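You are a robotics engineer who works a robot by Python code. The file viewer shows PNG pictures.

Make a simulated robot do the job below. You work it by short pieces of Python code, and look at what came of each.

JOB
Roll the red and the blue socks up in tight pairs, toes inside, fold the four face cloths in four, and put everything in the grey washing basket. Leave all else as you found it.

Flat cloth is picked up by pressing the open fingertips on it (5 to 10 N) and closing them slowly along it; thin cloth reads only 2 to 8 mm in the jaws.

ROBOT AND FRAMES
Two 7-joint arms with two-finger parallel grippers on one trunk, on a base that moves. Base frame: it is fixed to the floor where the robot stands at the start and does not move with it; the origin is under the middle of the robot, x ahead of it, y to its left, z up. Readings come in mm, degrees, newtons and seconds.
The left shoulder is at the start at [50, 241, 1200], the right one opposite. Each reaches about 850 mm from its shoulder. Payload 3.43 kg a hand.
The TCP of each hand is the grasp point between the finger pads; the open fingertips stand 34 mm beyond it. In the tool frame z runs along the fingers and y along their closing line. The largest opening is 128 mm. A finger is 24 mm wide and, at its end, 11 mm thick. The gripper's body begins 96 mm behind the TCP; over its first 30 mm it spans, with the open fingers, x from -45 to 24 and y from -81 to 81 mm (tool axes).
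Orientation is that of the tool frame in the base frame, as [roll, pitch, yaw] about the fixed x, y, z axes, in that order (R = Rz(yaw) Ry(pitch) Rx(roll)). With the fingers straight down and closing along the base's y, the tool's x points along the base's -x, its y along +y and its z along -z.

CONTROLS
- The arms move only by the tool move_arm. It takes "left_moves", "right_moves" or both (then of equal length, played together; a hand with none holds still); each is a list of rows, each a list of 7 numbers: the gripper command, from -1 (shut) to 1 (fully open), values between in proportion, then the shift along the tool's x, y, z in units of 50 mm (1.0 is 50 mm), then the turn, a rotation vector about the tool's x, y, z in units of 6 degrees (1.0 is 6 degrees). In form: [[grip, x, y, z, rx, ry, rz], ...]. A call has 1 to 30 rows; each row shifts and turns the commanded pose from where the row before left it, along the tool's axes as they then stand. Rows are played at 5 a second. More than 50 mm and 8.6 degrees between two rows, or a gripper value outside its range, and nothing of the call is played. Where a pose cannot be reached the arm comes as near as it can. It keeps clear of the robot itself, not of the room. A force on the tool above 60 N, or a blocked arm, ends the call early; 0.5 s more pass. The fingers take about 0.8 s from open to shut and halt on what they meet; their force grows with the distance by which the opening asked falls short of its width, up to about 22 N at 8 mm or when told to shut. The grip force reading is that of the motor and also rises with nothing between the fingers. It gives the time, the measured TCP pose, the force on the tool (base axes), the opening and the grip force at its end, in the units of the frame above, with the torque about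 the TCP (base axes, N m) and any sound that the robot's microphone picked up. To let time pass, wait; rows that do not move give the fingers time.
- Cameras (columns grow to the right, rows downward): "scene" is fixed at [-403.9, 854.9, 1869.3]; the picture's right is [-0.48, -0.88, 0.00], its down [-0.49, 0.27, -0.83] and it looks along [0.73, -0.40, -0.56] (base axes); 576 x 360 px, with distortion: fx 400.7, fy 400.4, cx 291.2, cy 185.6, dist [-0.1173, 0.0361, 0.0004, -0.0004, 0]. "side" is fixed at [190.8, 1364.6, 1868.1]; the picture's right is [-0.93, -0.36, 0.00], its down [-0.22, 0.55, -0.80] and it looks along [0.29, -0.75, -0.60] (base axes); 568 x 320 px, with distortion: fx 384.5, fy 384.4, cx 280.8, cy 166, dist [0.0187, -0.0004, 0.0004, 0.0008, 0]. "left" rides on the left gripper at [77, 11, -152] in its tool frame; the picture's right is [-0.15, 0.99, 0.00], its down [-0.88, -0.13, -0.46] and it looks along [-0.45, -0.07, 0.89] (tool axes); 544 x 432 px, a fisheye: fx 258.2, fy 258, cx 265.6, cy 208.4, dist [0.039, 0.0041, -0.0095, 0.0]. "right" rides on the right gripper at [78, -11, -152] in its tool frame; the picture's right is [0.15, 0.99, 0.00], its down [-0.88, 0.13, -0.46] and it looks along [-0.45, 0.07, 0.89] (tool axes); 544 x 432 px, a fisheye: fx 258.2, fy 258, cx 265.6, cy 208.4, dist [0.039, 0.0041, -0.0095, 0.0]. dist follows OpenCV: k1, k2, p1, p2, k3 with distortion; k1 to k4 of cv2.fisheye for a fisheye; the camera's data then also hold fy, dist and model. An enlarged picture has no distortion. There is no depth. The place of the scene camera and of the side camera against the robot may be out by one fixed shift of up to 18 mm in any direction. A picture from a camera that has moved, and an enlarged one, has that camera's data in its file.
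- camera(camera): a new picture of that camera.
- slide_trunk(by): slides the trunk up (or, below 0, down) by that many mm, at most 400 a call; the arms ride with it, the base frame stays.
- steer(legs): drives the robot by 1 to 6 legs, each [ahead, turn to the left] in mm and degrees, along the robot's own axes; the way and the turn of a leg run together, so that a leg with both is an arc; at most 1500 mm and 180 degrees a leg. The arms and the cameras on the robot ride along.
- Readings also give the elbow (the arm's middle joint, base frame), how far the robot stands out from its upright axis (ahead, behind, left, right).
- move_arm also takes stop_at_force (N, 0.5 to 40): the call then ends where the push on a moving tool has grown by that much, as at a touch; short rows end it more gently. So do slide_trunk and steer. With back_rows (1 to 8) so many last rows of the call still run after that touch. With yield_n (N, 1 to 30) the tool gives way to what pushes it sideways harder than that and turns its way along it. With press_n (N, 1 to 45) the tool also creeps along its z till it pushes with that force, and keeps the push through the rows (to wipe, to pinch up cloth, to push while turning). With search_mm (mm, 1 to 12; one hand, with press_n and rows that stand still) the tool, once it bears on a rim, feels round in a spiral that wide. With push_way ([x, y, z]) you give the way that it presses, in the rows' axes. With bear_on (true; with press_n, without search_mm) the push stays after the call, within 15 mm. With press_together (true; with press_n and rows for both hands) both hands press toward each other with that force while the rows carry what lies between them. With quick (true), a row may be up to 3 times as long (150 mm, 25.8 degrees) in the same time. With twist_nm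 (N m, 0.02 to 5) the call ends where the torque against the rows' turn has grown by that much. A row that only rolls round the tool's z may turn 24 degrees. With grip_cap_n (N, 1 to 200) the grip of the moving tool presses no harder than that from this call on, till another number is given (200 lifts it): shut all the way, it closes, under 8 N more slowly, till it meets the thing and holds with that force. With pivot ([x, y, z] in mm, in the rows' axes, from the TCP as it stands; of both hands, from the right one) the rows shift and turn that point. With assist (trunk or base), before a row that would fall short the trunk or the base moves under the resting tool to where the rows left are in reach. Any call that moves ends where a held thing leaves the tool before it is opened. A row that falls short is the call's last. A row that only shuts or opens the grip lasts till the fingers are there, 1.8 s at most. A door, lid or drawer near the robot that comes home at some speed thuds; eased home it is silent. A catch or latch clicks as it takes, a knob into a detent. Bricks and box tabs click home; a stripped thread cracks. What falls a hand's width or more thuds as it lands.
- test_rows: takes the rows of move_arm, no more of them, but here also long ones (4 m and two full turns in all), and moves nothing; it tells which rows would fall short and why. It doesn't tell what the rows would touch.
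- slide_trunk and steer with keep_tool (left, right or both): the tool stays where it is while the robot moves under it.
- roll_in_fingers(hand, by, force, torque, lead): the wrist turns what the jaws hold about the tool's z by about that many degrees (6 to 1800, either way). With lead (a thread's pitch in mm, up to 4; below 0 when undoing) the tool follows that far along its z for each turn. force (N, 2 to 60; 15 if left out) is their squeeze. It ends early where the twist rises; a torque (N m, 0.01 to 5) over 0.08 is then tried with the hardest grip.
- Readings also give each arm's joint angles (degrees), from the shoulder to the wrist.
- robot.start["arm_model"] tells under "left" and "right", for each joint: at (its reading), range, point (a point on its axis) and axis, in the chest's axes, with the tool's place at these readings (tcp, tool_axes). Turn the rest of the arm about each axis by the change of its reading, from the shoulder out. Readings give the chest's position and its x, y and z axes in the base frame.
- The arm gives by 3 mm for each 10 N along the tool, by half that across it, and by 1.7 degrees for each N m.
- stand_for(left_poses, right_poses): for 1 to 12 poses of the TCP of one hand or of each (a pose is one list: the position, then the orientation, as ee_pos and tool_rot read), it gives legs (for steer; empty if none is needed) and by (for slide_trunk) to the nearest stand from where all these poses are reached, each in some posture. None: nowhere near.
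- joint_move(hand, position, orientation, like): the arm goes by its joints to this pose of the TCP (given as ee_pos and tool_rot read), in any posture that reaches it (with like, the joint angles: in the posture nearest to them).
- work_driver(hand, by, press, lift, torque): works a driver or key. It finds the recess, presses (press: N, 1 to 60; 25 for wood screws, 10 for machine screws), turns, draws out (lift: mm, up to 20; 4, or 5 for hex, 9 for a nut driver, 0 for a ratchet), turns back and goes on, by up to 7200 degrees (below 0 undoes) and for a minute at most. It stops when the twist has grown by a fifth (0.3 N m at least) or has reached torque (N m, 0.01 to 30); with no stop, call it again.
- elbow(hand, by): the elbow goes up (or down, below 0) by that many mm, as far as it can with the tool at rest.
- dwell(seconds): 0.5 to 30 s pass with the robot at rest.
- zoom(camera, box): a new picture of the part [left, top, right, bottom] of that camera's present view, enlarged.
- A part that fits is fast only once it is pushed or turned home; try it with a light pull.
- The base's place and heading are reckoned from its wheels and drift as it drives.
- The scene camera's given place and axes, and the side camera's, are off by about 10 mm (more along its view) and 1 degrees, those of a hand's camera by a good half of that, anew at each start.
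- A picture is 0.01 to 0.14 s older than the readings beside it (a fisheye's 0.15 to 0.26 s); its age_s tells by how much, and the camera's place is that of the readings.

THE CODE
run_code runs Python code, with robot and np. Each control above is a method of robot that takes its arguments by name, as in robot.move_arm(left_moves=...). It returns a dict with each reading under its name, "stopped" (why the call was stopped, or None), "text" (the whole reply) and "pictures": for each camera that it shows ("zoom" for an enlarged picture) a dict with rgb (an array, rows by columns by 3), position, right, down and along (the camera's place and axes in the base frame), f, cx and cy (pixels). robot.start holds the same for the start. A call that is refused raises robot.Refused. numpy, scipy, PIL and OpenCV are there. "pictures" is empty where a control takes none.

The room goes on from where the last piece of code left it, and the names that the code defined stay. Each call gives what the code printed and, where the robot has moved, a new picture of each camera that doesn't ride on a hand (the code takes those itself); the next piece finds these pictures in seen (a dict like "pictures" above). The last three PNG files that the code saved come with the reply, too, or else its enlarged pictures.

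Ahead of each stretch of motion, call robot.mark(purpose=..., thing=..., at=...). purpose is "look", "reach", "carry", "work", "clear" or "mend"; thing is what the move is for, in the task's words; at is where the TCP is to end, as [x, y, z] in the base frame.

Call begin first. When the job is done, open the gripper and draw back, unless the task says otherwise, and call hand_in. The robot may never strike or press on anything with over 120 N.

Request:
begin()

```text
The code runs in /workdir/runs/start0.
time_s: 0.0
left_ee_pos: [310.7, 405.6, 1413.1]
left_tool_rot: [179.9, 0.2, 180.0]
left_ft_force: [0.0, 0.0, 0.0]
left_torque: [0.0, 0.0, 0.0]
left_finger_gap: 127.8
left_gripper_force: 0.0
left_joint angles: [169.6, -5.8, 129.4, 61.9, 13.0, 115.1, 135.8]
left_elbow: [118.0, 225.0, 1503.0]
right_ee_pos: [299.7, 56.4, 1382.7]
right_tool_rot: [179.9, -0.1, 179.9]
right_ft_force: [0.0, 0.0, 0.0]
right_torque: [0.0, 0.0, 0.0]
right_finger_gap: 127.8
right_gripper_force: 0.0
right_joint angles: [154.8, -7.6, -101.8, 49.5, -25.6, 115.2, -114.2]
right_elbow: [183.0, -181.0, 1474.0]
trunk travel left (down, up): [-372.0, 29.0]
robot x, y, heading: [-1.3, -0.6, 0.1]
stands out: [360.0, 280.0, 490.0, 300.0]
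chest position: [-0.0, 0.0, 1200.4]
chest axes: [[1.0, 0.0, 0.0], [0.0, 1.0, 0.0], [0.0, 0.0, 1.0]]
at 0 s; pictures: scene, side
```

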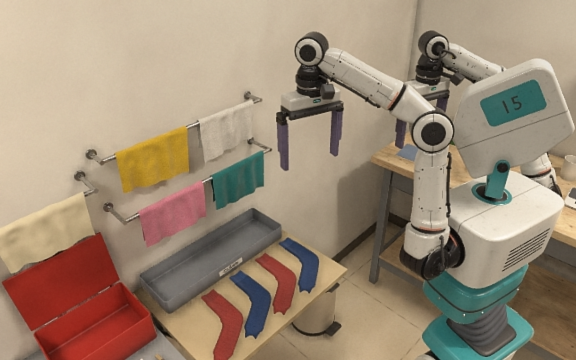

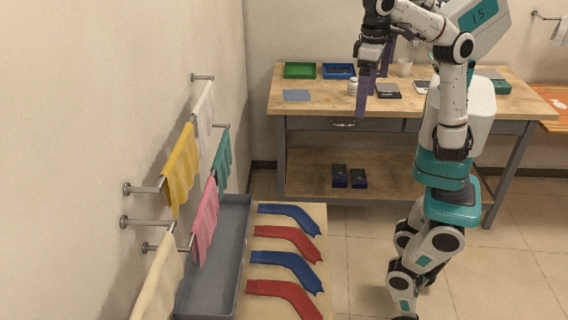

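```python
import numpy as np, json
from PIL import Image
print(robot.start.keys())
for k,v in robot.start.items():
    if k not in('pictures',): print(k, v if k!='text' else '')
for k,p in robot.start['pictures'].items():
    print(k,{a:(b if a!='rgb' else b.shape) for a,b in p.items()})
l=robot.camera(camera='left'); r=robot.camera(camera='right')
Image.fromarray(l['pictures']['left']['rgb']).resize((1088,864),Image.LANCZOS).save('l.png')
Image.fromarray(r['pictures']['right']['rgb']).resize((1088,864),Image.LANCZOS).save('r.png')
z=robot.zoom(camera='scene',box=[100,170,380,360])
print({a:(b if a!='rgb' else b.shape) for a,b in z['pictures']['zoom'].items()})
Image.fromarray(z['pictures']['zoom']['rgb']).save('z.png')
```

```text
dict_keys(['stopped', 'text', 'time_s', 'left_ee_pos', 'left_tool_rot', 'left_ft_force', 'left_torque', 'left_finger_gap', 'left_gripper_force', 'left_joint angles', 'left_elbow', 'right_ee_pos', 'right_tool_rot', 'right_ft_force', 'right_torque', 'right_finger_gap', 'right_gripper_force', 'right_joint angles', 'right_elbow', 'trunk travel left (down, up)', 'robot x, y, heading', 'stands out', 'chest position', 'chest axes', 'pictures', 'arm_model'])
stopped None
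text 
time_s 0.0
left_ee_pos [310.7, 405.6, 1413.1]
left_tool_rot [179.9, 0.2, 180.0]
left_ft_force [0.0, 0.0, 0.0]
left_torque [0.0, 0.0, 0.0]
left_finger_gap 127.8
left_gripper_force 0.0
left_joint angles [169.6, -5.8, 129.4, 61.9, 13.0, 115.1, 135.8]
left_elbow [118.0, 225.0, 1503.0]
right_ee_pos [299.7, 56.4, 1382.7]
right_tool_rot [179.9, -0.1, 179.9]
right_ft_force [0.0, 0.0, 0.0]
right_torque [0.0, 0.0, 0.0]
right_finger_gap 127.8
right_gripper_force 0.0
right_joint angles [154.8, -7.6, -101.8, 49.5, -25.6, 115.2, -114.2]
right_elbow [183.0, -181.0, 1474.0]
trunk travel left (down, up) [-372.0, 29.0]
robot x, y, heading [-1.3, -0.6, 0.1]
stands out [360.0, 280.0, 490.0, 300.0]
chest position [-0.0, 0.0, 1200.4]
chest axes [[1.0, 0.0, 0.0], [0.0, 1.0, 0.0], [0.0, 0.0, 1.0]]
arm_model {'left': {'at': [169.59, -5.82, 129.42, 61.85, 12.99, 115.15, 135.83], 'range': [[-66.0, 170.0], [-23.0, 147.0], [-147.0, 147.0], [2.0, 144.0], [-164.0, 164.0], [-115.0, 115.0], [-172.0, 172.0]], 'point': [[50.0, 176.7, 0.0], [50.0, 241.1, 0.0], [66.7, 231.7, 91.0], [118.5, 225.1, 302.6], [177.8, 276.5, 361.3], [310.0, 405.0, 448.7], [310.2, 405.1, 393.7]], 'axis': [[0.0, -1.0, 0.0], [-0.9836, 0.0, 0.1806], [-0.1797, 0.1013, -0.9785], [-0.7481, 0.6318, 0.2028], [-0.648, -0.6298, -0.4284], [-0.6969, 0.7172, -0.0003], [-0.0029, -0.0024, 1.0]], 'slides': [False, False, False, False, False, False, False], 'tcp': [310.7, 405.6, 212.7], 'tool_axes': [[-1.0, -0.0001, -0.0029], [-0.0001, 1.0, 0.0024], [0.0029, 0.0024, -1.0]]}, 'right': {'at': [154.81, -7.6, -101.82, 49.54, -25.58, 115.16, -114.18], 'range': [[-66.0, 170.0], [-23.0, 147.0], [-147.0, 147.0], [2.0, 144.0], [-164.0, 164.0], [-115.0, 115.0], [-172.0, 172.0]], 'point': [[50.0, -176.8, 0.0], [50.0, -241.2, 0.0], [89.2, -228.9, 83.4],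 [183.4, -180.8, 274.0], [223.9, -112.3, 331.2], [300.0, 55.8, 418.3], [299.9, 56.0, 363.3]], 'axis': [[0.0, -1.0, 0.0], [0.9049, 0.0, -0.4256], [0.4218, 0.1322, 0.897], [-0.8973, 0.203, 0.3921], [0.3728, 0.824, 0.4267], [-0.9114, 0.4115, 0.0018], [-0.0009, 0.0024, -1.0]], 'slides': [False, False, False, False, False, False, False], 'tcp': [299.7, 56.4, 182.3], 'tool_axes': [[-1.0, 0.0022, 0.0009], [0.0022, 1.0, 0.0024], [-0.0009, 0.0024, -1.0]]}}
scene {'position': array([-403.9,  854.9, 1869.3]), 'right': array([-0.4842, -0.875 ,  0.    ]), 'down': array([-0.4894,  0.2708, -0.8289]), 'along': array([ 0.7253, -0.4013, -0.5594]), 'f': 400.7, 'cx': 291.2, 'cy': 185.6, 'fy': 400.4, 'dist': array([-0.1173,  0.0361,  0.0004, -0.0004,  0.    ]), 'model': 'radial', 'age_s': 0.068, 'rgb': (360, 576, 3)}
right {'position': array([ 222.2,   45.2, 1535.3]), 'right': array([-0.1446,  0.9895,  0.002 ]), 'down': array([0.8812, 0.1278, 0.455 ]), 'along': array([ 0.4501,  0.0676, -0.8905]), 'f': 258.2, 'cx': 265.6, 'cy': 208.4, 'fy': 258.0, 'dist': array([ 0.039 ,  0.0041, -0.0095,  0.    ]), 'model': 'fisheye', 'age_s': 0.183, 'rgb': (432, 544, 3)}
left {'position': array([ 232.6,  416.3, 1564.8]), 'right': array([0.146 , 0.9892, 0.0022]), 'down': array([ 0.8794, -0.1309,  0.4578]), 'along': array([ 0.4531, -0.065 , -0.8891]), 'f': 258.2, 'cx': 265.6, 'cy': 208.4, 'fy': 258.0, 'dist': array([ 0.039 ,  0.0041, -0.0095,  0.    ]), 'model': 'fisheye', 'age_s': 0.229, 'rgb': (432, 544, 3)}
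side {'position': array([ 190.8, 1364.6, 1868.1]), 'right': array([-0.9312, -0.3645,  0.    ]), 'down': array([-0.2171,  0.5546, -0.8033]), 'along': array([ 0.2928, -0.748 , -0.5956]), 'f': 384.5, 'cx': 280.8, 'cy': 166.0, 'fy': 384.4, 'dist': array([ 0.0187, -0.0004,  0.0004,  0.0008,  0.    ]), 'model': 'radial', 'age_s': 0.071, 'rgb': (320, 568, 3)}
{'position': array([-403.9,  854.9, 1869.3]), 'right': array([-0.4842, -0.875 ,  0.    ]), 'down': array([-0.4894,  0.2708, -0.8289]), 'along': array([ 0.7253, -0.4013, -0.5594]), 'f': 722.4, 'cx': 386.1, 'cy': 28.9, 'age_s': 0.068, 'rgb': (358, 576, 3)}
at 0 s; pictures: l.png, r.png, z.png
```

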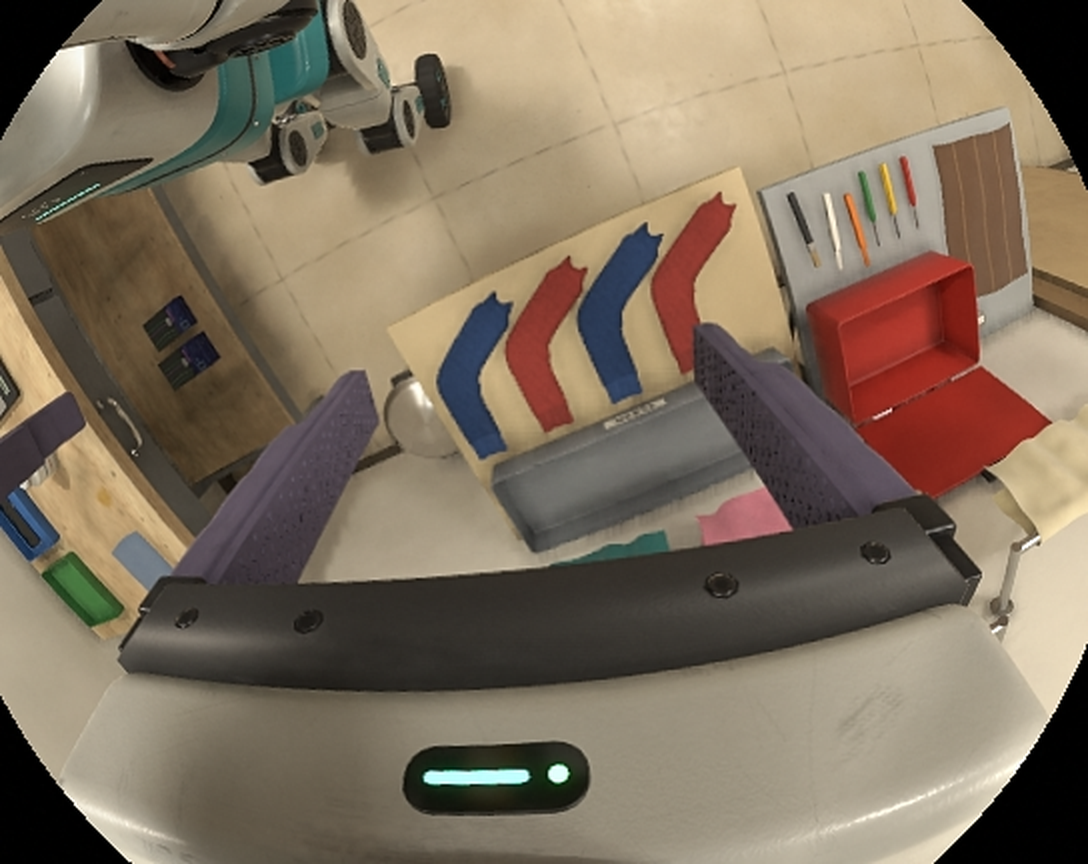

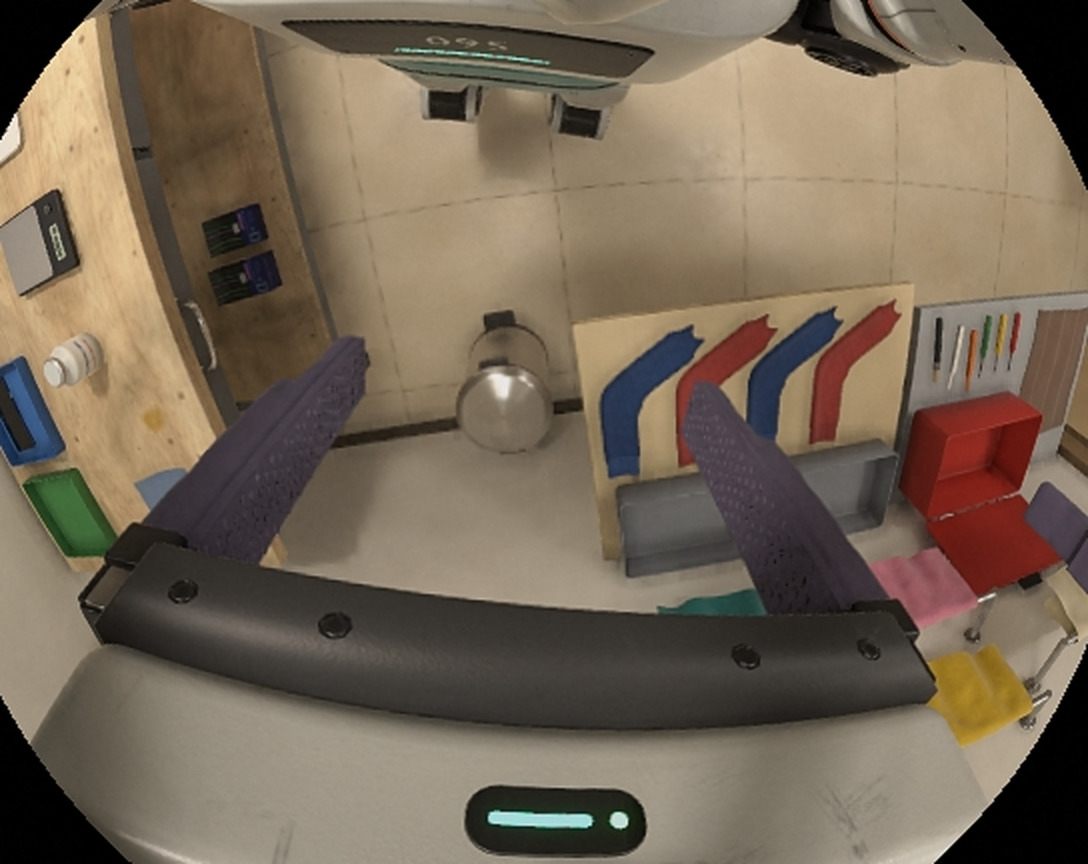

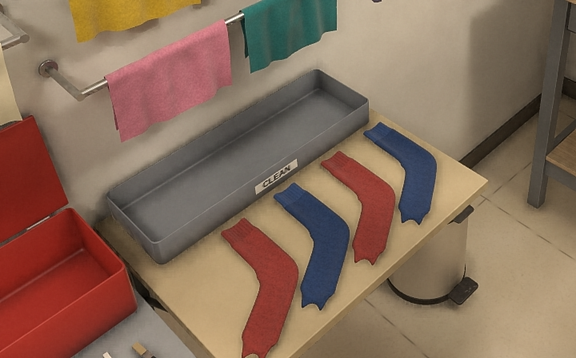

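```python
def zoom(cam,box,name,scale=2):
    z=robot.zoom(camera=cam,box=box)['pictures']['zoom']
    im=Image.fromarray(z['rgb']); im=im.resize((im.width*scale,im.height*scale),Image.LANCZOS); im.save(name)
    return z
zs1=zoom('scene',[190,225,350,360],'a.png')
zs2=zoom('scene',[70,75,300,260],'b.png')
zs3=zoom('side',[110,60,350,320],'c.png')
for z in (zs1,zs2,zs3): print({a:(b if a!='rgb' else b.shape) for a,b in z.items()})
```

```text
{'position': array([-403.9,  854.9, 1869.3]), 'right': array([-0.4842, -0.875 ,  0.    ]), 'down': array([-0.4894,  0.2708, -0.8289]), 'along': array([ 0.7253, -0.4013, -0.5594]), 'f': 1025.0, 'cx': 343.9, 'cy': -101.0, 'age_s': 0.068, 'rgb': (358, 576, 3)}
{'position': array([-403.9,  854.9, 1869.3]), 'right': array([-0.4842, -0.875 ,  0.    ]), 'down': array([-0.4894,  0.2708, -0.8289]), 'along': array([ 0.7253, -0.4013, -0.5594]), 'f': 744.3, 'cx': 494.0, 'cy': 214.7, 'age_s': 0.068, 'rgb': (358, 576, 3)}
{'position': array([ 190.8, 1364.6, 1868.1]), 'right': array([-0.9312, -0.3645,  0.    ]), 'down': array([-0.2171,  0.5546, -0.8033]), 'along': array([ 0.2928, -0.748 , -0.5956]), 'f': 473.1, 'cx': 346.2, 'cy': 130.2, 'age_s': 0.071, 'rgb': (319, 568, 3)}
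at 0 s; pictures: a.png, b.png, c.png
```

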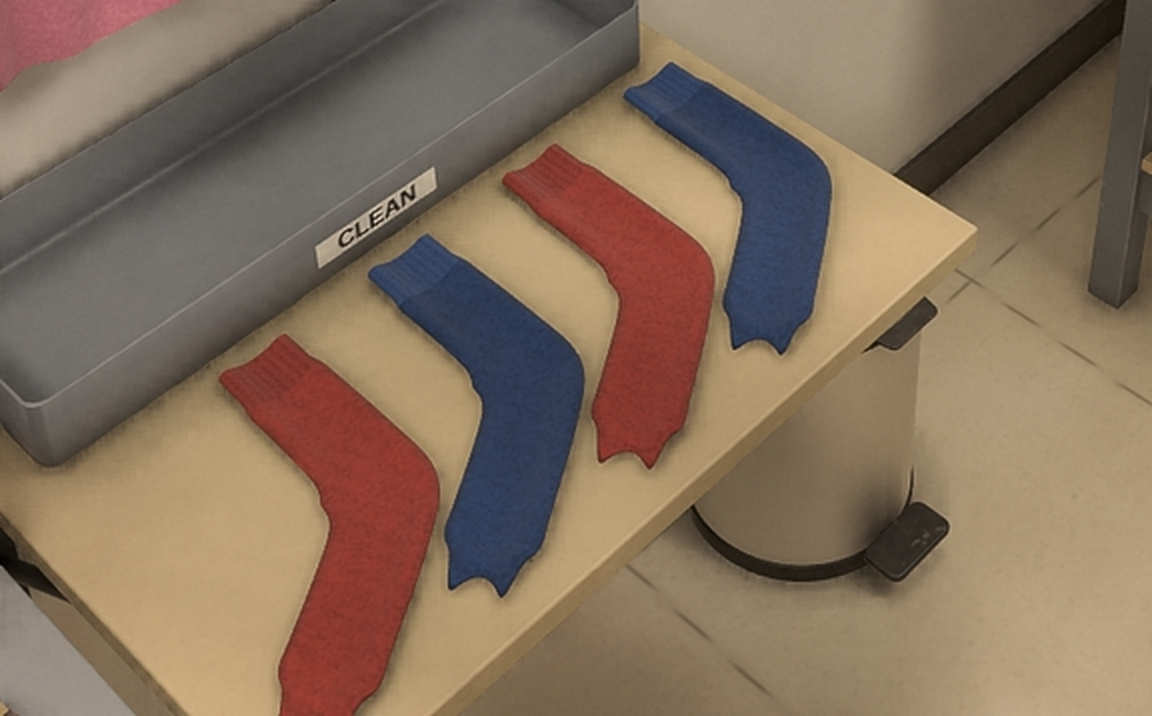

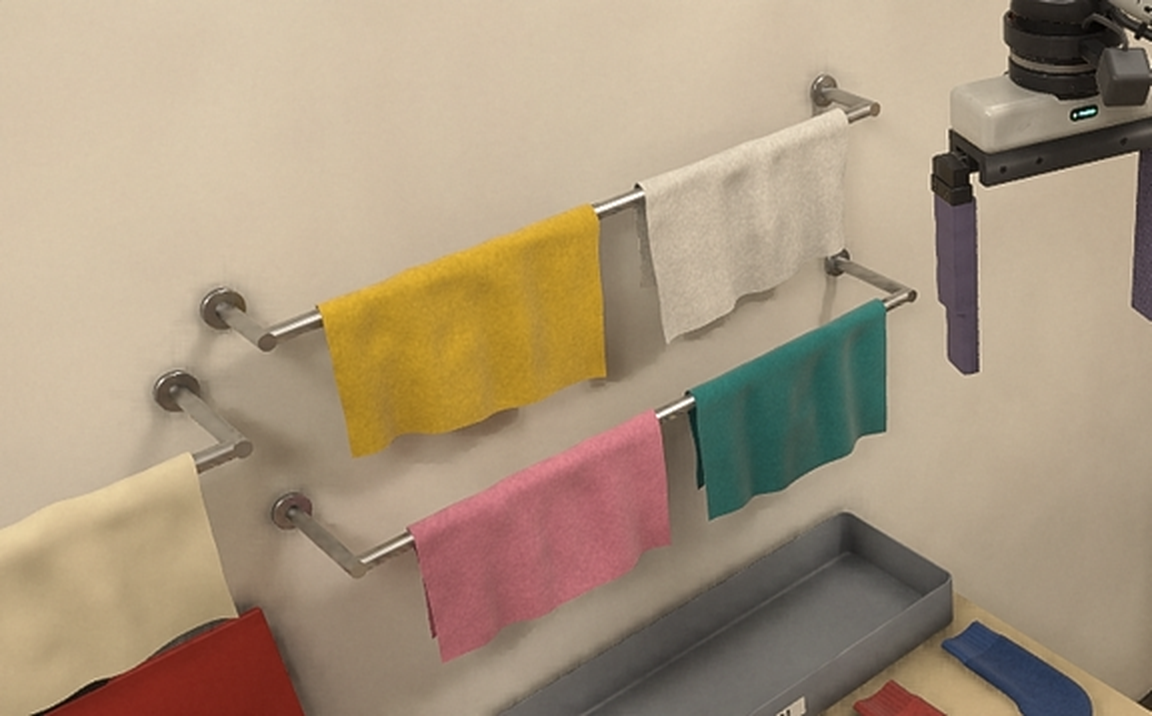

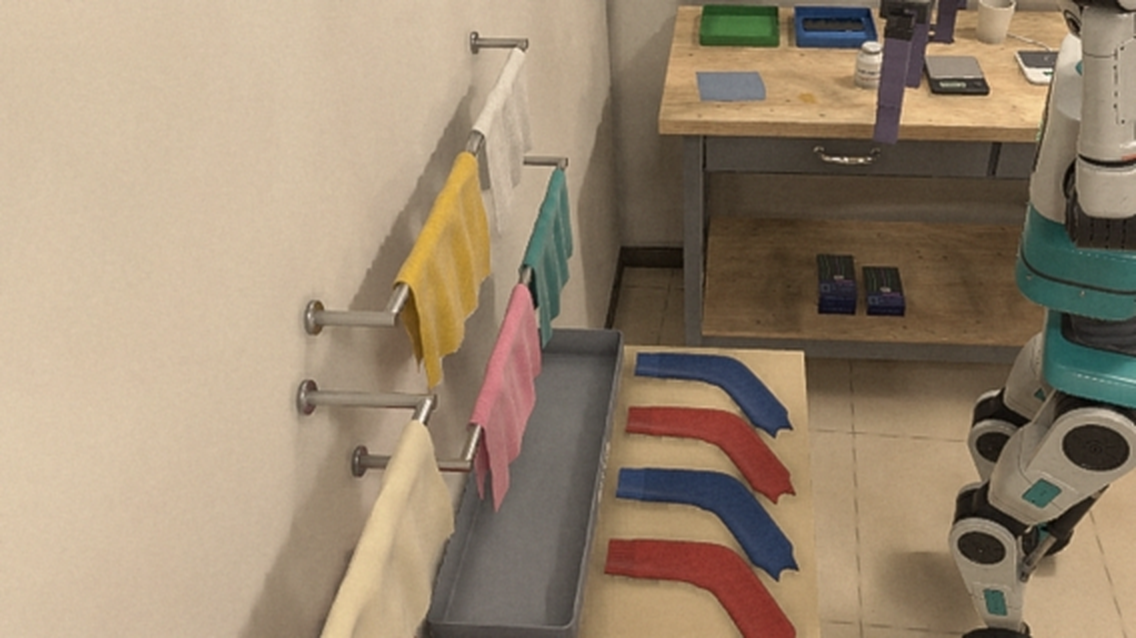

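```python
import cv2
from scipy.spatial.transform import Rotation as Rot
def ray(p,u,v):
    fx=p['f']; fy=p.get('fy',fx); K=np.array([[fx,0,p['cx']],[0,fy,p['cy']],[0,0,1.]])
    pt=np.array([[[u,v]]],float)
    m=p.get('model')
    if m=='fisheye':
        x=(u-p['cx'])/fx; y=(v-p['cy'])/fy; td=np.hypot(x,y); k=p['dist']; th=td
        for _ in range(30):
            f=th*(1+k[0]*th**2+k[1]*th**4+k[2]*th**6+k[3]*th**8)-td
            df=1+3*k[0]*th**2+5*k[1]*th**4+7*k[2]*th**6+9*k[3]*th**8
            th-=f/df
        s=np.sin(th)/max(td,1e-9); d=np.array([x*s,y*s,np.cos(th)])
    elif m=='radial':
        x,y=cv2.undistortPoints(pt,K,np.array(p['dist']))[0,0]; d=np.array([x,y,1])
    else:
        d=np.array([(u-p['cx'])/fx,(v-p['cy'])/fy,1])
    w=d[0]*np.array(p['right'])+d[1]*np.array(p['down'])+d[2]*np.array(p['along'])
    return np.array(p['position'],float), w/np.linalg.norm(w)
def proj(p,P):
    P=np.atleast_2d(np.array(P,float))-np.array(p['position'])
    c=np.stack([P@np.array(p['right']),P@np.array(p['down']),P@np.array(p['along'])],1)
    fx=p['f']; fy=p.get('fy',fx); m=p.get('model')
    if m=='fisheye':
        r=np.hypot(c[:,0],c[:,1]); th=np.arctan2(r,c[:,2]); k=p['dist']
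        td=th*(1+k[0]*th**2+k[1]*th**4+k[2]*th**6+k[3]*th**8)
        x=c[:,0]/np.maximum(r,1e-9)*td; y=c[:,1]/np.maximum(r,1e-9)*td
    else:
        x=c[:,0]/c[:,2]; y=c[:,1]/c[:,2]
        if m=='radial':
            k1,k2,p1,p2,k3=p['dist']; r2=x*x+y*y; f=1+k1*r2+k2*r2**2+k3*r2**3
            x,y=x*f+2*p1*x*y+p2*(r2+2*x*x), y*f+p1*(r2+2*y*y)+2*p2*x*y
    return np.stack([x*fx+p['cx'],y*fy+p['cy']],1)
def tri(*obs):
    A=np.zeros((3,3)); b=np.zeros(3); R=[]
    for p,u,v in obs:
        o,d=ray(p,u,v); M=np.eye(3)-np.outer(d,d); A+=M; b+=M@o; R.append((o,M))
    X=np.linalg.solve(A,b)
    return X.round(1),[round(float(np.linalg.norm(M@(X-o))),1) for o,M in R]
def onz(p,u,v,z):
    o,d=ray(p,u,v); return (o+d*(z-o[2])/d[2]).round(1)
def onx(p,u,v,x):
    o,d=ray(p,u,v); return (o+d*(x-o[0])/d[0]).round(1)
L0=l['pictures']['left']; R0=r['pictures']['right']
h=lambda p,u,v:(p,(u+.5)/2-.5,(v+.5)/2-.5)
print('table near right corner',tri(h(zs1,976,229),h(zs3,804,351),h(L0,388,326),h(R0,574,324)))
print('table near right corner hands',tri(h(L0,388,326),h(R0,574,324)))
print('table near left corner hands',tri(h(L0,740,168),h(R0,913,285)))
print('blue1 toe R',tri(h(zs1,783,354),h(zs3,793,429),h(L0,494,292),h(R0,692,326)))
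print('blue1 toe L',tri(h(zs1,734,349),h(zs3,775,436),h(L0,513,302),h(R0,704,339)))
print('blue1 cuff R',tri(h(zs1,669,63),h(zs3,637,353),h(L0,479,459),h(R0,609,477)))
print('blue1 cuff R hands',tri(h(L0,479,459),h(R0,609,477)))
print('red1 toe R',tri(h(zs1,651,469),h(zs3,795,493),h(L0,569,256),h(R0,767,315)))
print('red1 toe R hands',tri(h(L0,569,256),h(R0,767,315)))
print('blue2 toe R',tri(h(zs1,502,597),h(zs3,797,569),h(L0,644,223),h(R0,833,307)))
print('upper rail R end',tri(h(zs2,875,108),h(zs3,524,44)))
print('upper rail L end',tri(h(zs2,268,342),h(zs3,393,319)))
print('lower rail R end',tri(h(zs2,911,296),h(zs3,563,163)))
print('lower rail L end',tri(h(zs2,358,571),h(zs3,467,466)))
print('upper wall L',tri(h(zs2,223,308),h(zs3,313,317)))
print('lower wall L',tri(h(zs2,291,510),h(zs3,359,461)))
print('yellow bottom L',tri(h(zs2,353,457),h(zs3,431,390)))
print('yellow top L',tri(h(zs2,320,304),h(zs3,400,283)))
print('yellow top R',tri(h(zs2,592,205),h(zs3,468,153)))
print('yellow bottom R',tri(h(zs2,606,377),h(zs3,492,270)))
print('white bot L',tri(h(zs2,668,343),h(zs3,500,232)))
print('pink bot L',tri(h(zs2,443,661),h(zs3,497,511)))
print('pink bot R',tri(h(zs2,669,544),h(zs3,540,374)))
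print('teal bot L',tri(h(zs2,710,520),h(zs3,545,346)))
print('teal bot R',tri(h(zs2,886,431),h(zs3,574,250)))
print('basket near R top',tri(h(zs2,950,573),h(zs3,621,333)))
print('basket near L top',tri(h(zs1,35,404),h(zs3,574,628)))
```

```text
table near right corner (array([447.6, 143.9, 751.7]), [5.8, 13.3, 5.7, 3.8])
table near right corner hands (array([441.9, 146.1, 757.3]), [1.5, 1.5])
table near left corner hands (array([256.6, 742.1, 757.1]), [2.9, 2.9])
blue1 toe R (array([415.8, 331.6, 755.6]), [8.0, 9.6, 2.2, 4.3])
blue1 toe L (array([436. , 358.5, 756.1]), [8.0, 11.5, 1.4, 4.5])
blue1 cuff R (array([720.1, 254.8, 754. ]), [5.9, 9.9, 7.5, 7.4])
blue1 cuff R hands (array([699.8, 253.9, 783.2]), [0.2, 0.2])
red1 toe R (array([374.6, 456.6, 757.3]), [8.1, 11.2, 1.5, 4.3])
red1 toe R hands (array([371. , 455.5, 766.7]), [0.5, 0.5])
blue2 toe R (array([335.9, 580. , 754.8]), [7.4, 10.6, 1.2, 4.4])
upper rail R end (array([ 874.7,  275.3, 1312. ]), [2.6, 2.6])
upper rail L end (array([ 676.2,  859.3, 1316.8]), [5.2, 5.2])
lower rail R end (array([ 838.5,  259.8, 1114.7]), [3.4, 3.4])
lower rail L end (array([ 639.6,  846. , 1121.9]), [5.5, 5.5])
upper wall L (array([ 745.2,  882.8, 1317.1]), [4.7, 4.7])
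lower wall L (array([ 745.4,  881.3, 1124.2]), [4.6, 4.6])
yellow bottom L (array([ 681.8,  826. , 1197.8]), [4.1, 4.1])
yellow top L (array([ 696.2,  818.7, 1325.3]), [3.0, 3.0])
yellow top R (array([ 766.6,  590.1, 1325.4]), [3.5, 3.5])
yellow bottom R (array([ 747.6,  605.6, 1172.2]), [6.3, 6.3])
white bot L (array([ 775.7,  538. , 1175.3]), [8.0, 8.0])
pink bot L (array([647.6, 803.3, 999. ]), [4.5, 4.5])
pink bot R (array([715.6, 580.8, 992.7]), [3.9, 3.9])
teal bot L (array([733.5, 532.7, 994. ]), [6.0, 6.0])
teal bot R (array([803.1, 310.4, 986.6]), [7.9, 7.9])
basket near R top (array([754.2, 263.3, 799.5]), [1.4, 1.4])
basket near L top (array([569.8, 797.2, 806.8]), [2.5, 2.5])
at 0 s; pictures: none, as the robot has not moved
```

```python
def ortho(p,O,ax,ay,xr,yr,s=1.5,grid=50):
    # image: up = +ax, left = +ay
    xs=np.arange(xr[1],xr[0],-1/s); ys=np.arange(yr[1],yr[0],-1/s)
    Y,X=np.meshgrid(ys,xs)
    P=np.array(O)[None]+X.reshape(-1,1)*np.array(ax)[None]+Y.reshape(-1,1)*np.array(ay)[None]
    uv=proj(p,P).reshape(X.shape+(2,)).astype(np.float32)
    im=cv2.remap(np.ascontiguousarray(p['rgb']),uv[...,0],uv[...,1],cv2.INTER_CUBIC)
    if grid:
        ov=im.copy()
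        for x in range(int(np.ceil(xr[0]/grid))*grid,int(xr[1])+1,grid):
            v=int(round((xr[1]-x)*s)); cv2.line(ov,(0,v),(im.shape[1],v),(255,255,255),1)
        for y in range(int(np.ceil(yr[0]/grid))*grid,int(yr[1])+1,grid):
            u=int(round((yr[1]-y)*s)); cv2.line(ov,(u,0),(u,im.shape[0]),(255,255,255),1)
        im=cv2.addWeighted(im,0.72,ov,0.28,0)
        for x in range(int(np.ceil(xr[0]/grid))*grid,int(xr[1])+1,grid):
            v=int(round((xr[1]-x)*s)); cv2.putText(im,str(x),(2,v-2),0,0.4,(0,0,0),1,cv2.LINE_AA)
        for y in range(int(np.ceil(yr[0]/grid))*grid,int(yr[1])+1,grid):
            u=int(round((yr[1]-y)*s)); cv2.putText(im,str(y),(u+2,12),0,0.4,(0,0,0),1,cv2.LINE_AA)
    return im
TH=np.radians(17.8); EX=np.array([np.cos(TH),np.sin(TH),0]); EY=np.array([-np.sin(TH),np.cos(TH),0]); O=np.array([442,146,755.])
zL=robot.zoom(camera='left',box=[180,70,420,290])['pictures']['zoom']
zR=robot.zoom(camera='right',box=[270,120,480,300])['pictures']['zoom']
zS=robot.zoom(camera='scene',box=[120,195,360,360])['pictures']['zoom']
Image.fromarray(ortho(zL,O,EX,EY,(-50,620),(-50,700))).save('a.png')
Image.fromarray(ortho(zR,O,EX,EY,(-50,620),(-50,700))).save('b.png')
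Image.fromarray(ortho(zS,O,EX,EY,(-50,620),(-50,700))).save('c.png')
```

```text
at 0 s; pictures: a.png, b.png, c.png
```

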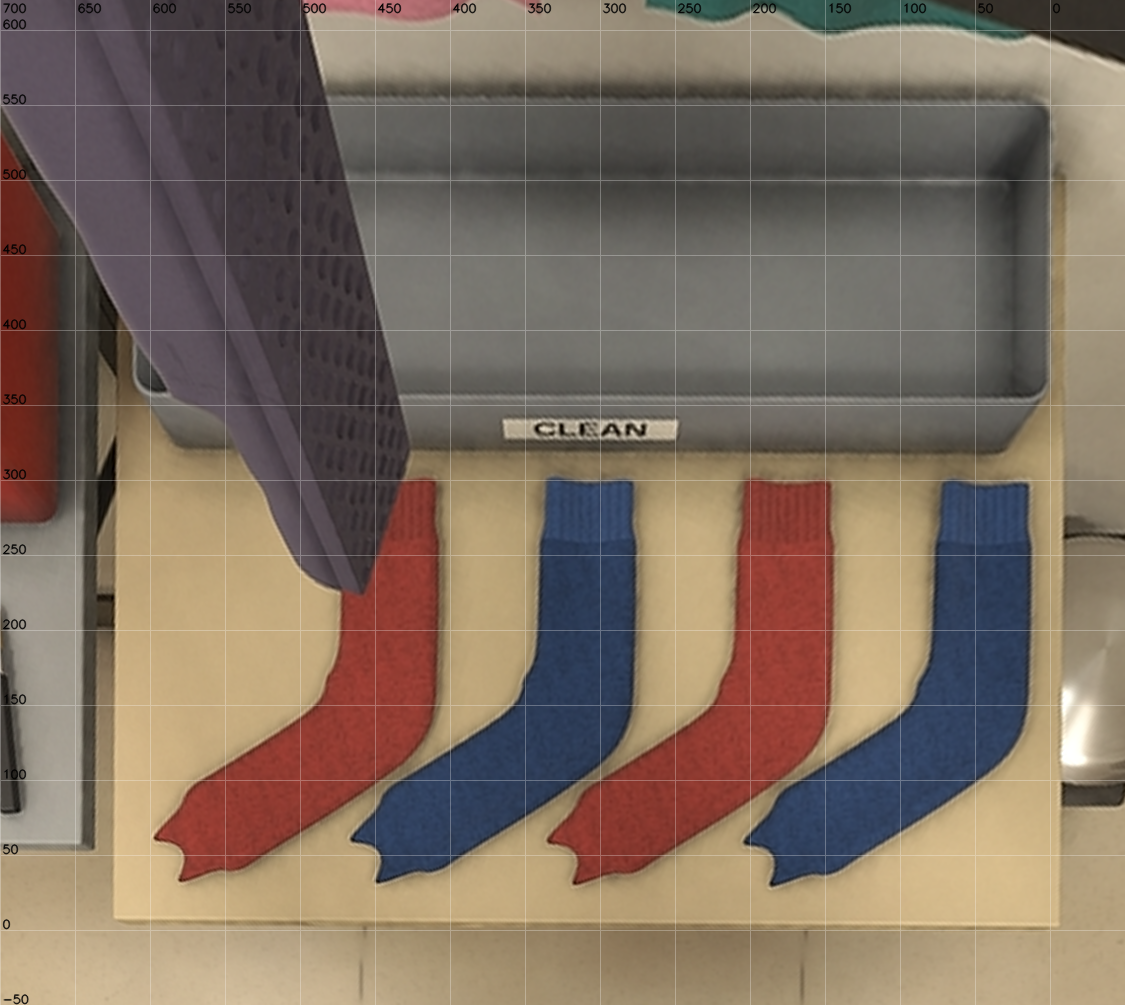

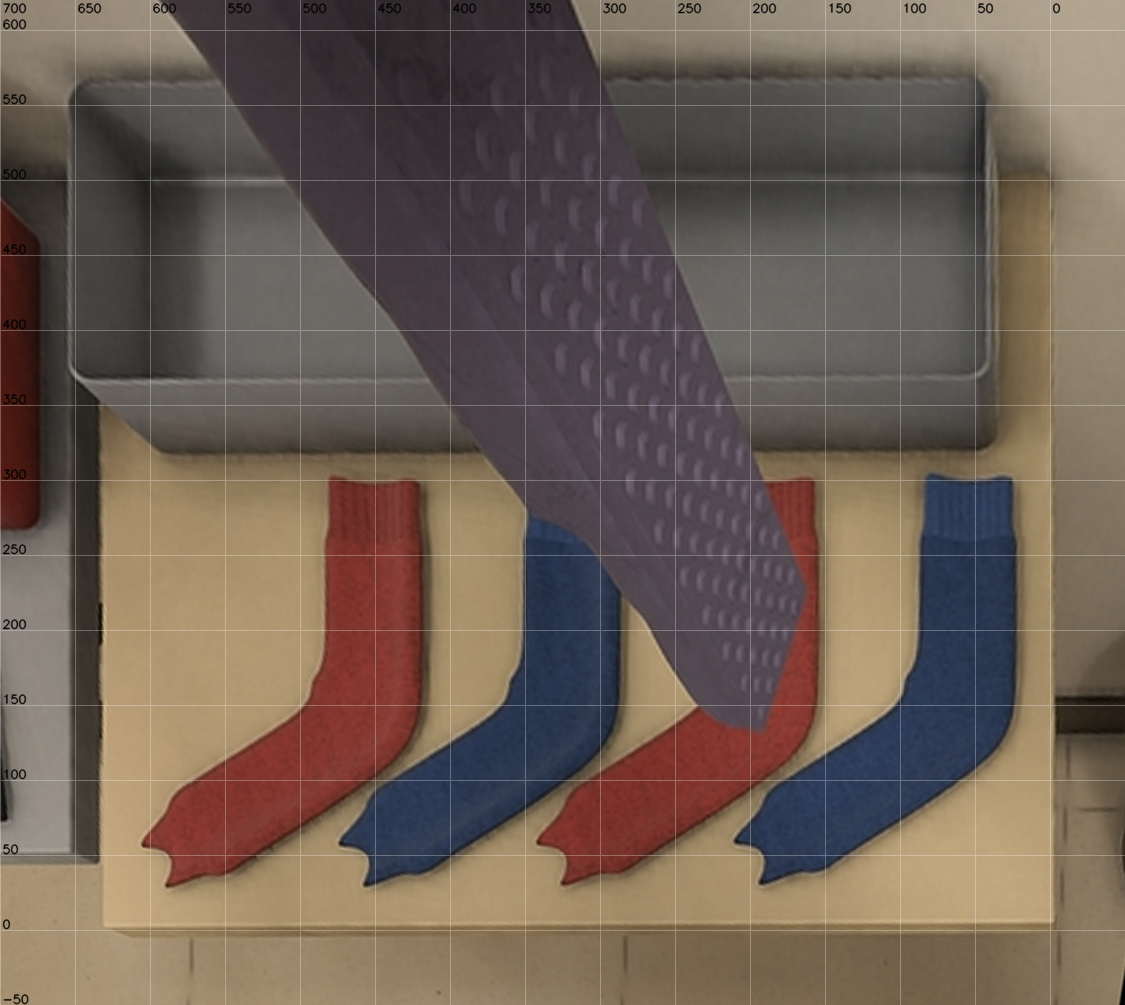

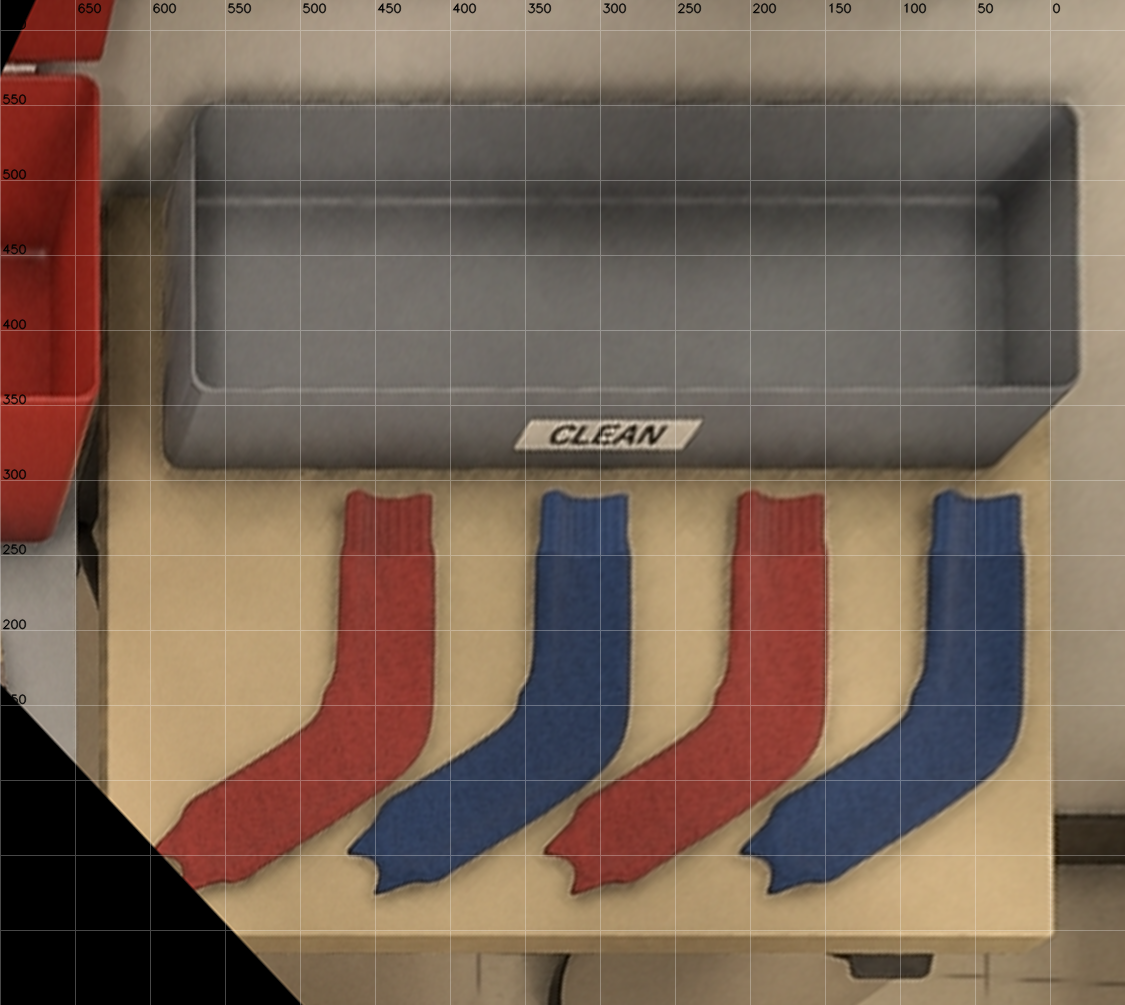

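```python
def T(X,Y,Z=0): return O+X*EX+Y*EY+np.array([0,0,Z])
def zoomat(cam,p,P,w,name,scale=2):
    u,v=proj(p,P)[0]; H,W=p['rgb'].shape[:2]; hh=w*H/W
    box=[max(0,u-w/2),max(0,v-hh/2),min(W,u+w/2),min(H,v+hh/2)]
    return zoom(cam,[int(round(b)) for b in box],name,scale)
S0=robot.start['pictures']['scene']; D0=robot.start['pictures']['side']
zoomat('scene',S0,T(150,250),96,'a.png')
zoomat('side',D0,T(180,330),110,'b.png')
zoomat('side',D0,T(460,330,380),180,'c.png');
```

```text
at 0 s; pictures: a.png, b.png, c.png
```

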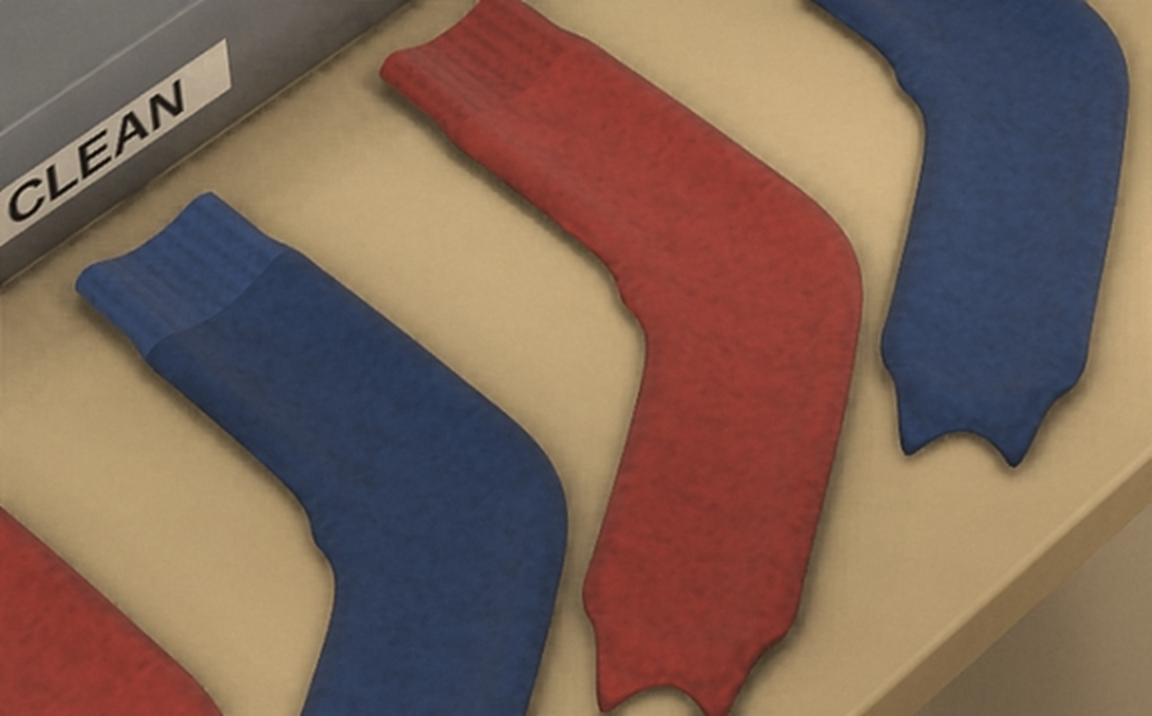

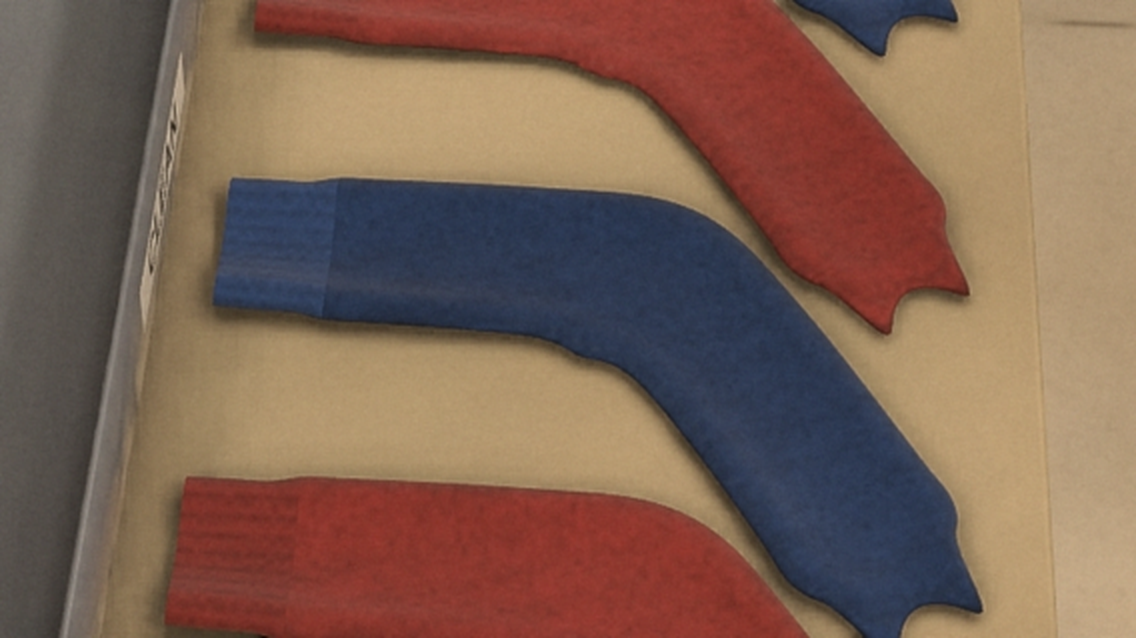

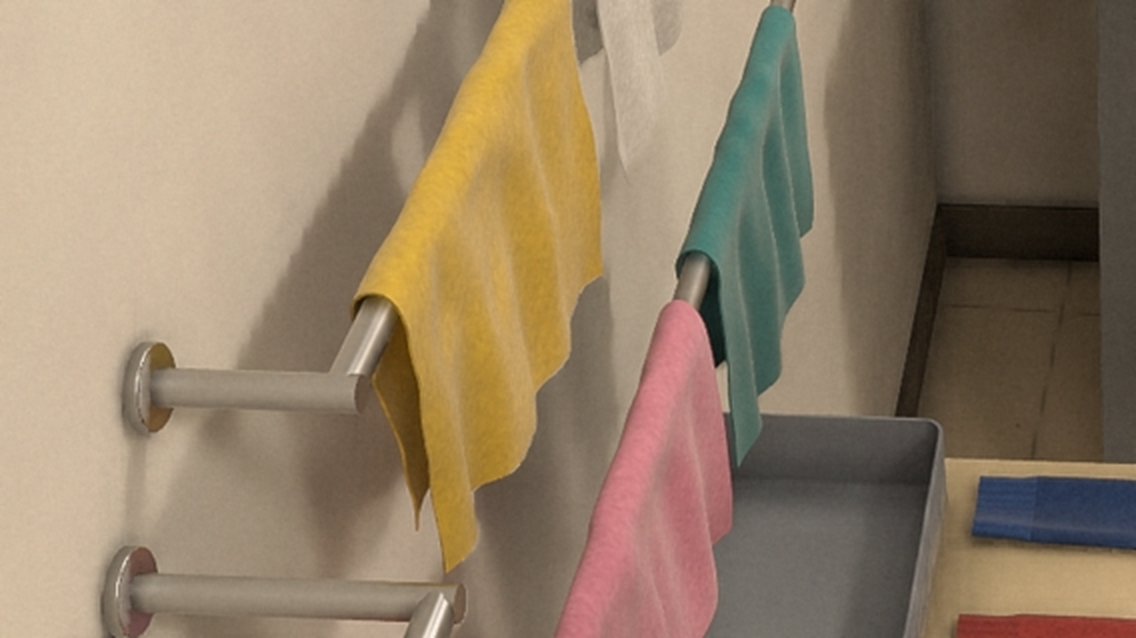

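```python
from scipy.optimize import least_squares
AM=robot.start['arm_model']
def fk(side,q,full=False):
    m=AM[side]; R=np.eye(3); t=np.zeros(3); pts=[]
    for i in range(7):
        a=np.array(m['axis'][i]); a=a/np.linalg.norm(a); p=np.array(m['point'][i])
        pts.append(R@p+t)
        Ri=Rot.from_rotvec(a*np.radians(q[i]-m['at'][i])).as_matrix()
        t=R@(p-Ri@p)+t; R=R@Ri
    A=np.array(m['tool_axes']).T; U,_,V=np.linalg.svd(A); A=U@V
    P=R@np.array(m['tcp'])+t
    return (P,R@A,pts) if full else (P,R@A)
np.set_printoptions(precision=2,suppress=True,linewidth=160)
for q in ([0,0,0,0,0,0,0],[0,0,0,90,0,0,0],[0,0,0,90,0,30,0],[0,30,0,90,0,0,0],[0,0,30,90,0,0,0],[0,0,0,90,30,0,0],[0,0,0,90,0,0,30]):
    for s in('right','left'):
        P,R,pts=fk(s,q,True); print(s,q,P,'x',R[:,0],'y',R[:,1],'z',R[:,2],'elb',pts[3],'wr',pts[5])
t=robot.test_rows(right_moves=[[1,0,0,0,0,0,4]]*3+[[1,0,0,0,0,0,-40]])
print(t)
zoom('side',[330,60,568,320],'a.png'); zoom('scene',[350,40,576,360],'b.png'); zoom('left',[0,0,260,130],'c.png');
```

```text
right [0, 0, 0, 0, 0, 0, 0] [  50.   -241.23 -846.03] x [-1.  0.  0.] y [0. 1. 0.] z [-0.  0. -1.] elb [  70.05 -241.17 -310.03] wr [  50.09 -241.13 -610.03]
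left [0, 0, 0, 0, 0, 0, 0] [  50.06  241.3  -845.99] x [-1. -0. -0.] y [-0.  1.  0.] z [ 0.  0. -1.] elb [  70.06  241.17 -310.02] wr [  50.09  241.17 -609.99]
right [0, 0, 0, 90, 0, 0, 0] [ 606.05 -241.27 -330.08] x [-0.  0. -1.] y [0. 1. 0.] z [ 1. -0. -0.] elb [  70.05 -241.17 -310.03] wr [ 370.05 -241.15 -330.  ]
left [0, 0, 0, 90, 0, 0, 0] [ 606.03  241.3  -330.02] x [ 0.  0. -1.] y [-0.  1.  0.] z [1. 0. 0.] elb [  70.06  241.17 -310.02] wr [ 370.03  241.17 -329.99]
right [0, 0, 0, 90, 0, 30, 0] [ 574.48 -241.27 -212.07] x [ 0.5   0.   -0.87] y [-0.  1.  0.] z [ 0.87 -0.    0.5 ] elb [  70.05 -241.17 -310.03] wr [ 370.05 -241.15 -330.  ]
left [0, 0, 0, 90, 0, 30, 0] [ 574.43  241.28 -212.01] x [ 0.5   0.   -0.87] y [-0.  1.  0.] z [ 0.87 -0.    0.5 ] elb [  70.06  241.17 -310.02] wr [ 370.03  241.17 -329.99]
right [0, 30, 0, 90, 0, 0, 0] [ 606.05 -406.3  -285.82] x [-0.   -0.5  -0.87] y [ 0.    0.87 -0.5 ] z [ 1. -0.  0.] elb [  70.05 -396.19 -268.51] wr [ 370.05 -406.15 -285.81]
left [0, 30, 0, 90, 0, 0, 0] [ 606.03  406.31 -285.7 ] x [ 0.    0.5  -0.87] y [-0.    0.87  0.5 ] z [1. 0. 0.] elb [  70.06  396.17 -268.45] wr [ 370.03  406.17 -285.74]
right [0, 0, 30, 90, 0, 0, 0] [ 531.53 -519.26 -330.07] x [ 0.  0. -1.] y [0.5  0.87 0.  ] z [ 0.87 -0.5   0.  ] elb [  67.39 -251.18 -310.03] wr [ 327.21 -401.16 -329.99]
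left [0, 0, 30, 90, 0, 0, 0] [ 531.47  519.28 -329.99] x [-0.  0. -1.] y [-0.5   0.87  0.  ] z [0.87 0.5  0.  ] elb [  67.37  251.18 -310.02] wr [ 327.15  401.17 -329.98]
right [0, 0, 0, 90, 30, 0, 0] [ 606.05 -241.19 -330.08] x [ 0.    0.5  -0.87] y [-0.    0.87  0.5 ] z [ 1. -0.  0.] elb [  70.05 -241.17 -310.03] wr [ 370.05 -241.13 -329.97]
left [0, 0, 0, 90, 30, 0, 0] [ 606.03  241.27 -330.07] x [ 0.   -0.5  -0.87] y [-0.    0.87 -0.5 ] z [1. 0. 0.] elb [  70.06  241.17 -310.02] wr [ 370.03  241.17 -329.99]
right [0, 0, 0, 90, 0, 0, 30] [ 606.05 -241.24 -330.09] x [ 0.    0.5  -0.87] y [0.   0.87 0.5 ] z [ 1. -0. -0.] elb [  70.05 -241.17 -310.03] wr [ 370.05 -241.15 -330.  ]
left [0, 0, 0, 90, 0, 0, 30] [ 606.03  241.28 -330.05] x [ 0.   -0.5  -0.87] y [-0.    0.87 -0.5 ] z [1. 0. 0.] elb [  70.06  241.17 -310.02] wr [ 370.03  241.17 -329.99]
{'stopped': None, 'text': 'right hand would fall short: row 4 (row 4: joint 6, 7 at its end (1 is at the shoulder); short by 1.0 mm and 108.0 degrees; another posture of the arm reaches the last pose; with assist the robot looks for a place from which the rows are in reach)', 'right hand would fall short': 'row 4 (row 4: joint 6, 7 at its end (1 is at the shoulder); short by 1.0 mm and 108.0 degrees; another posture of the arm reaches the last pose; with assist the robot looks for a place from which the rows are in reach)', 'pictures': {}}
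at 0 s; pictures: scene, side, a.png, b.png, c.png
```

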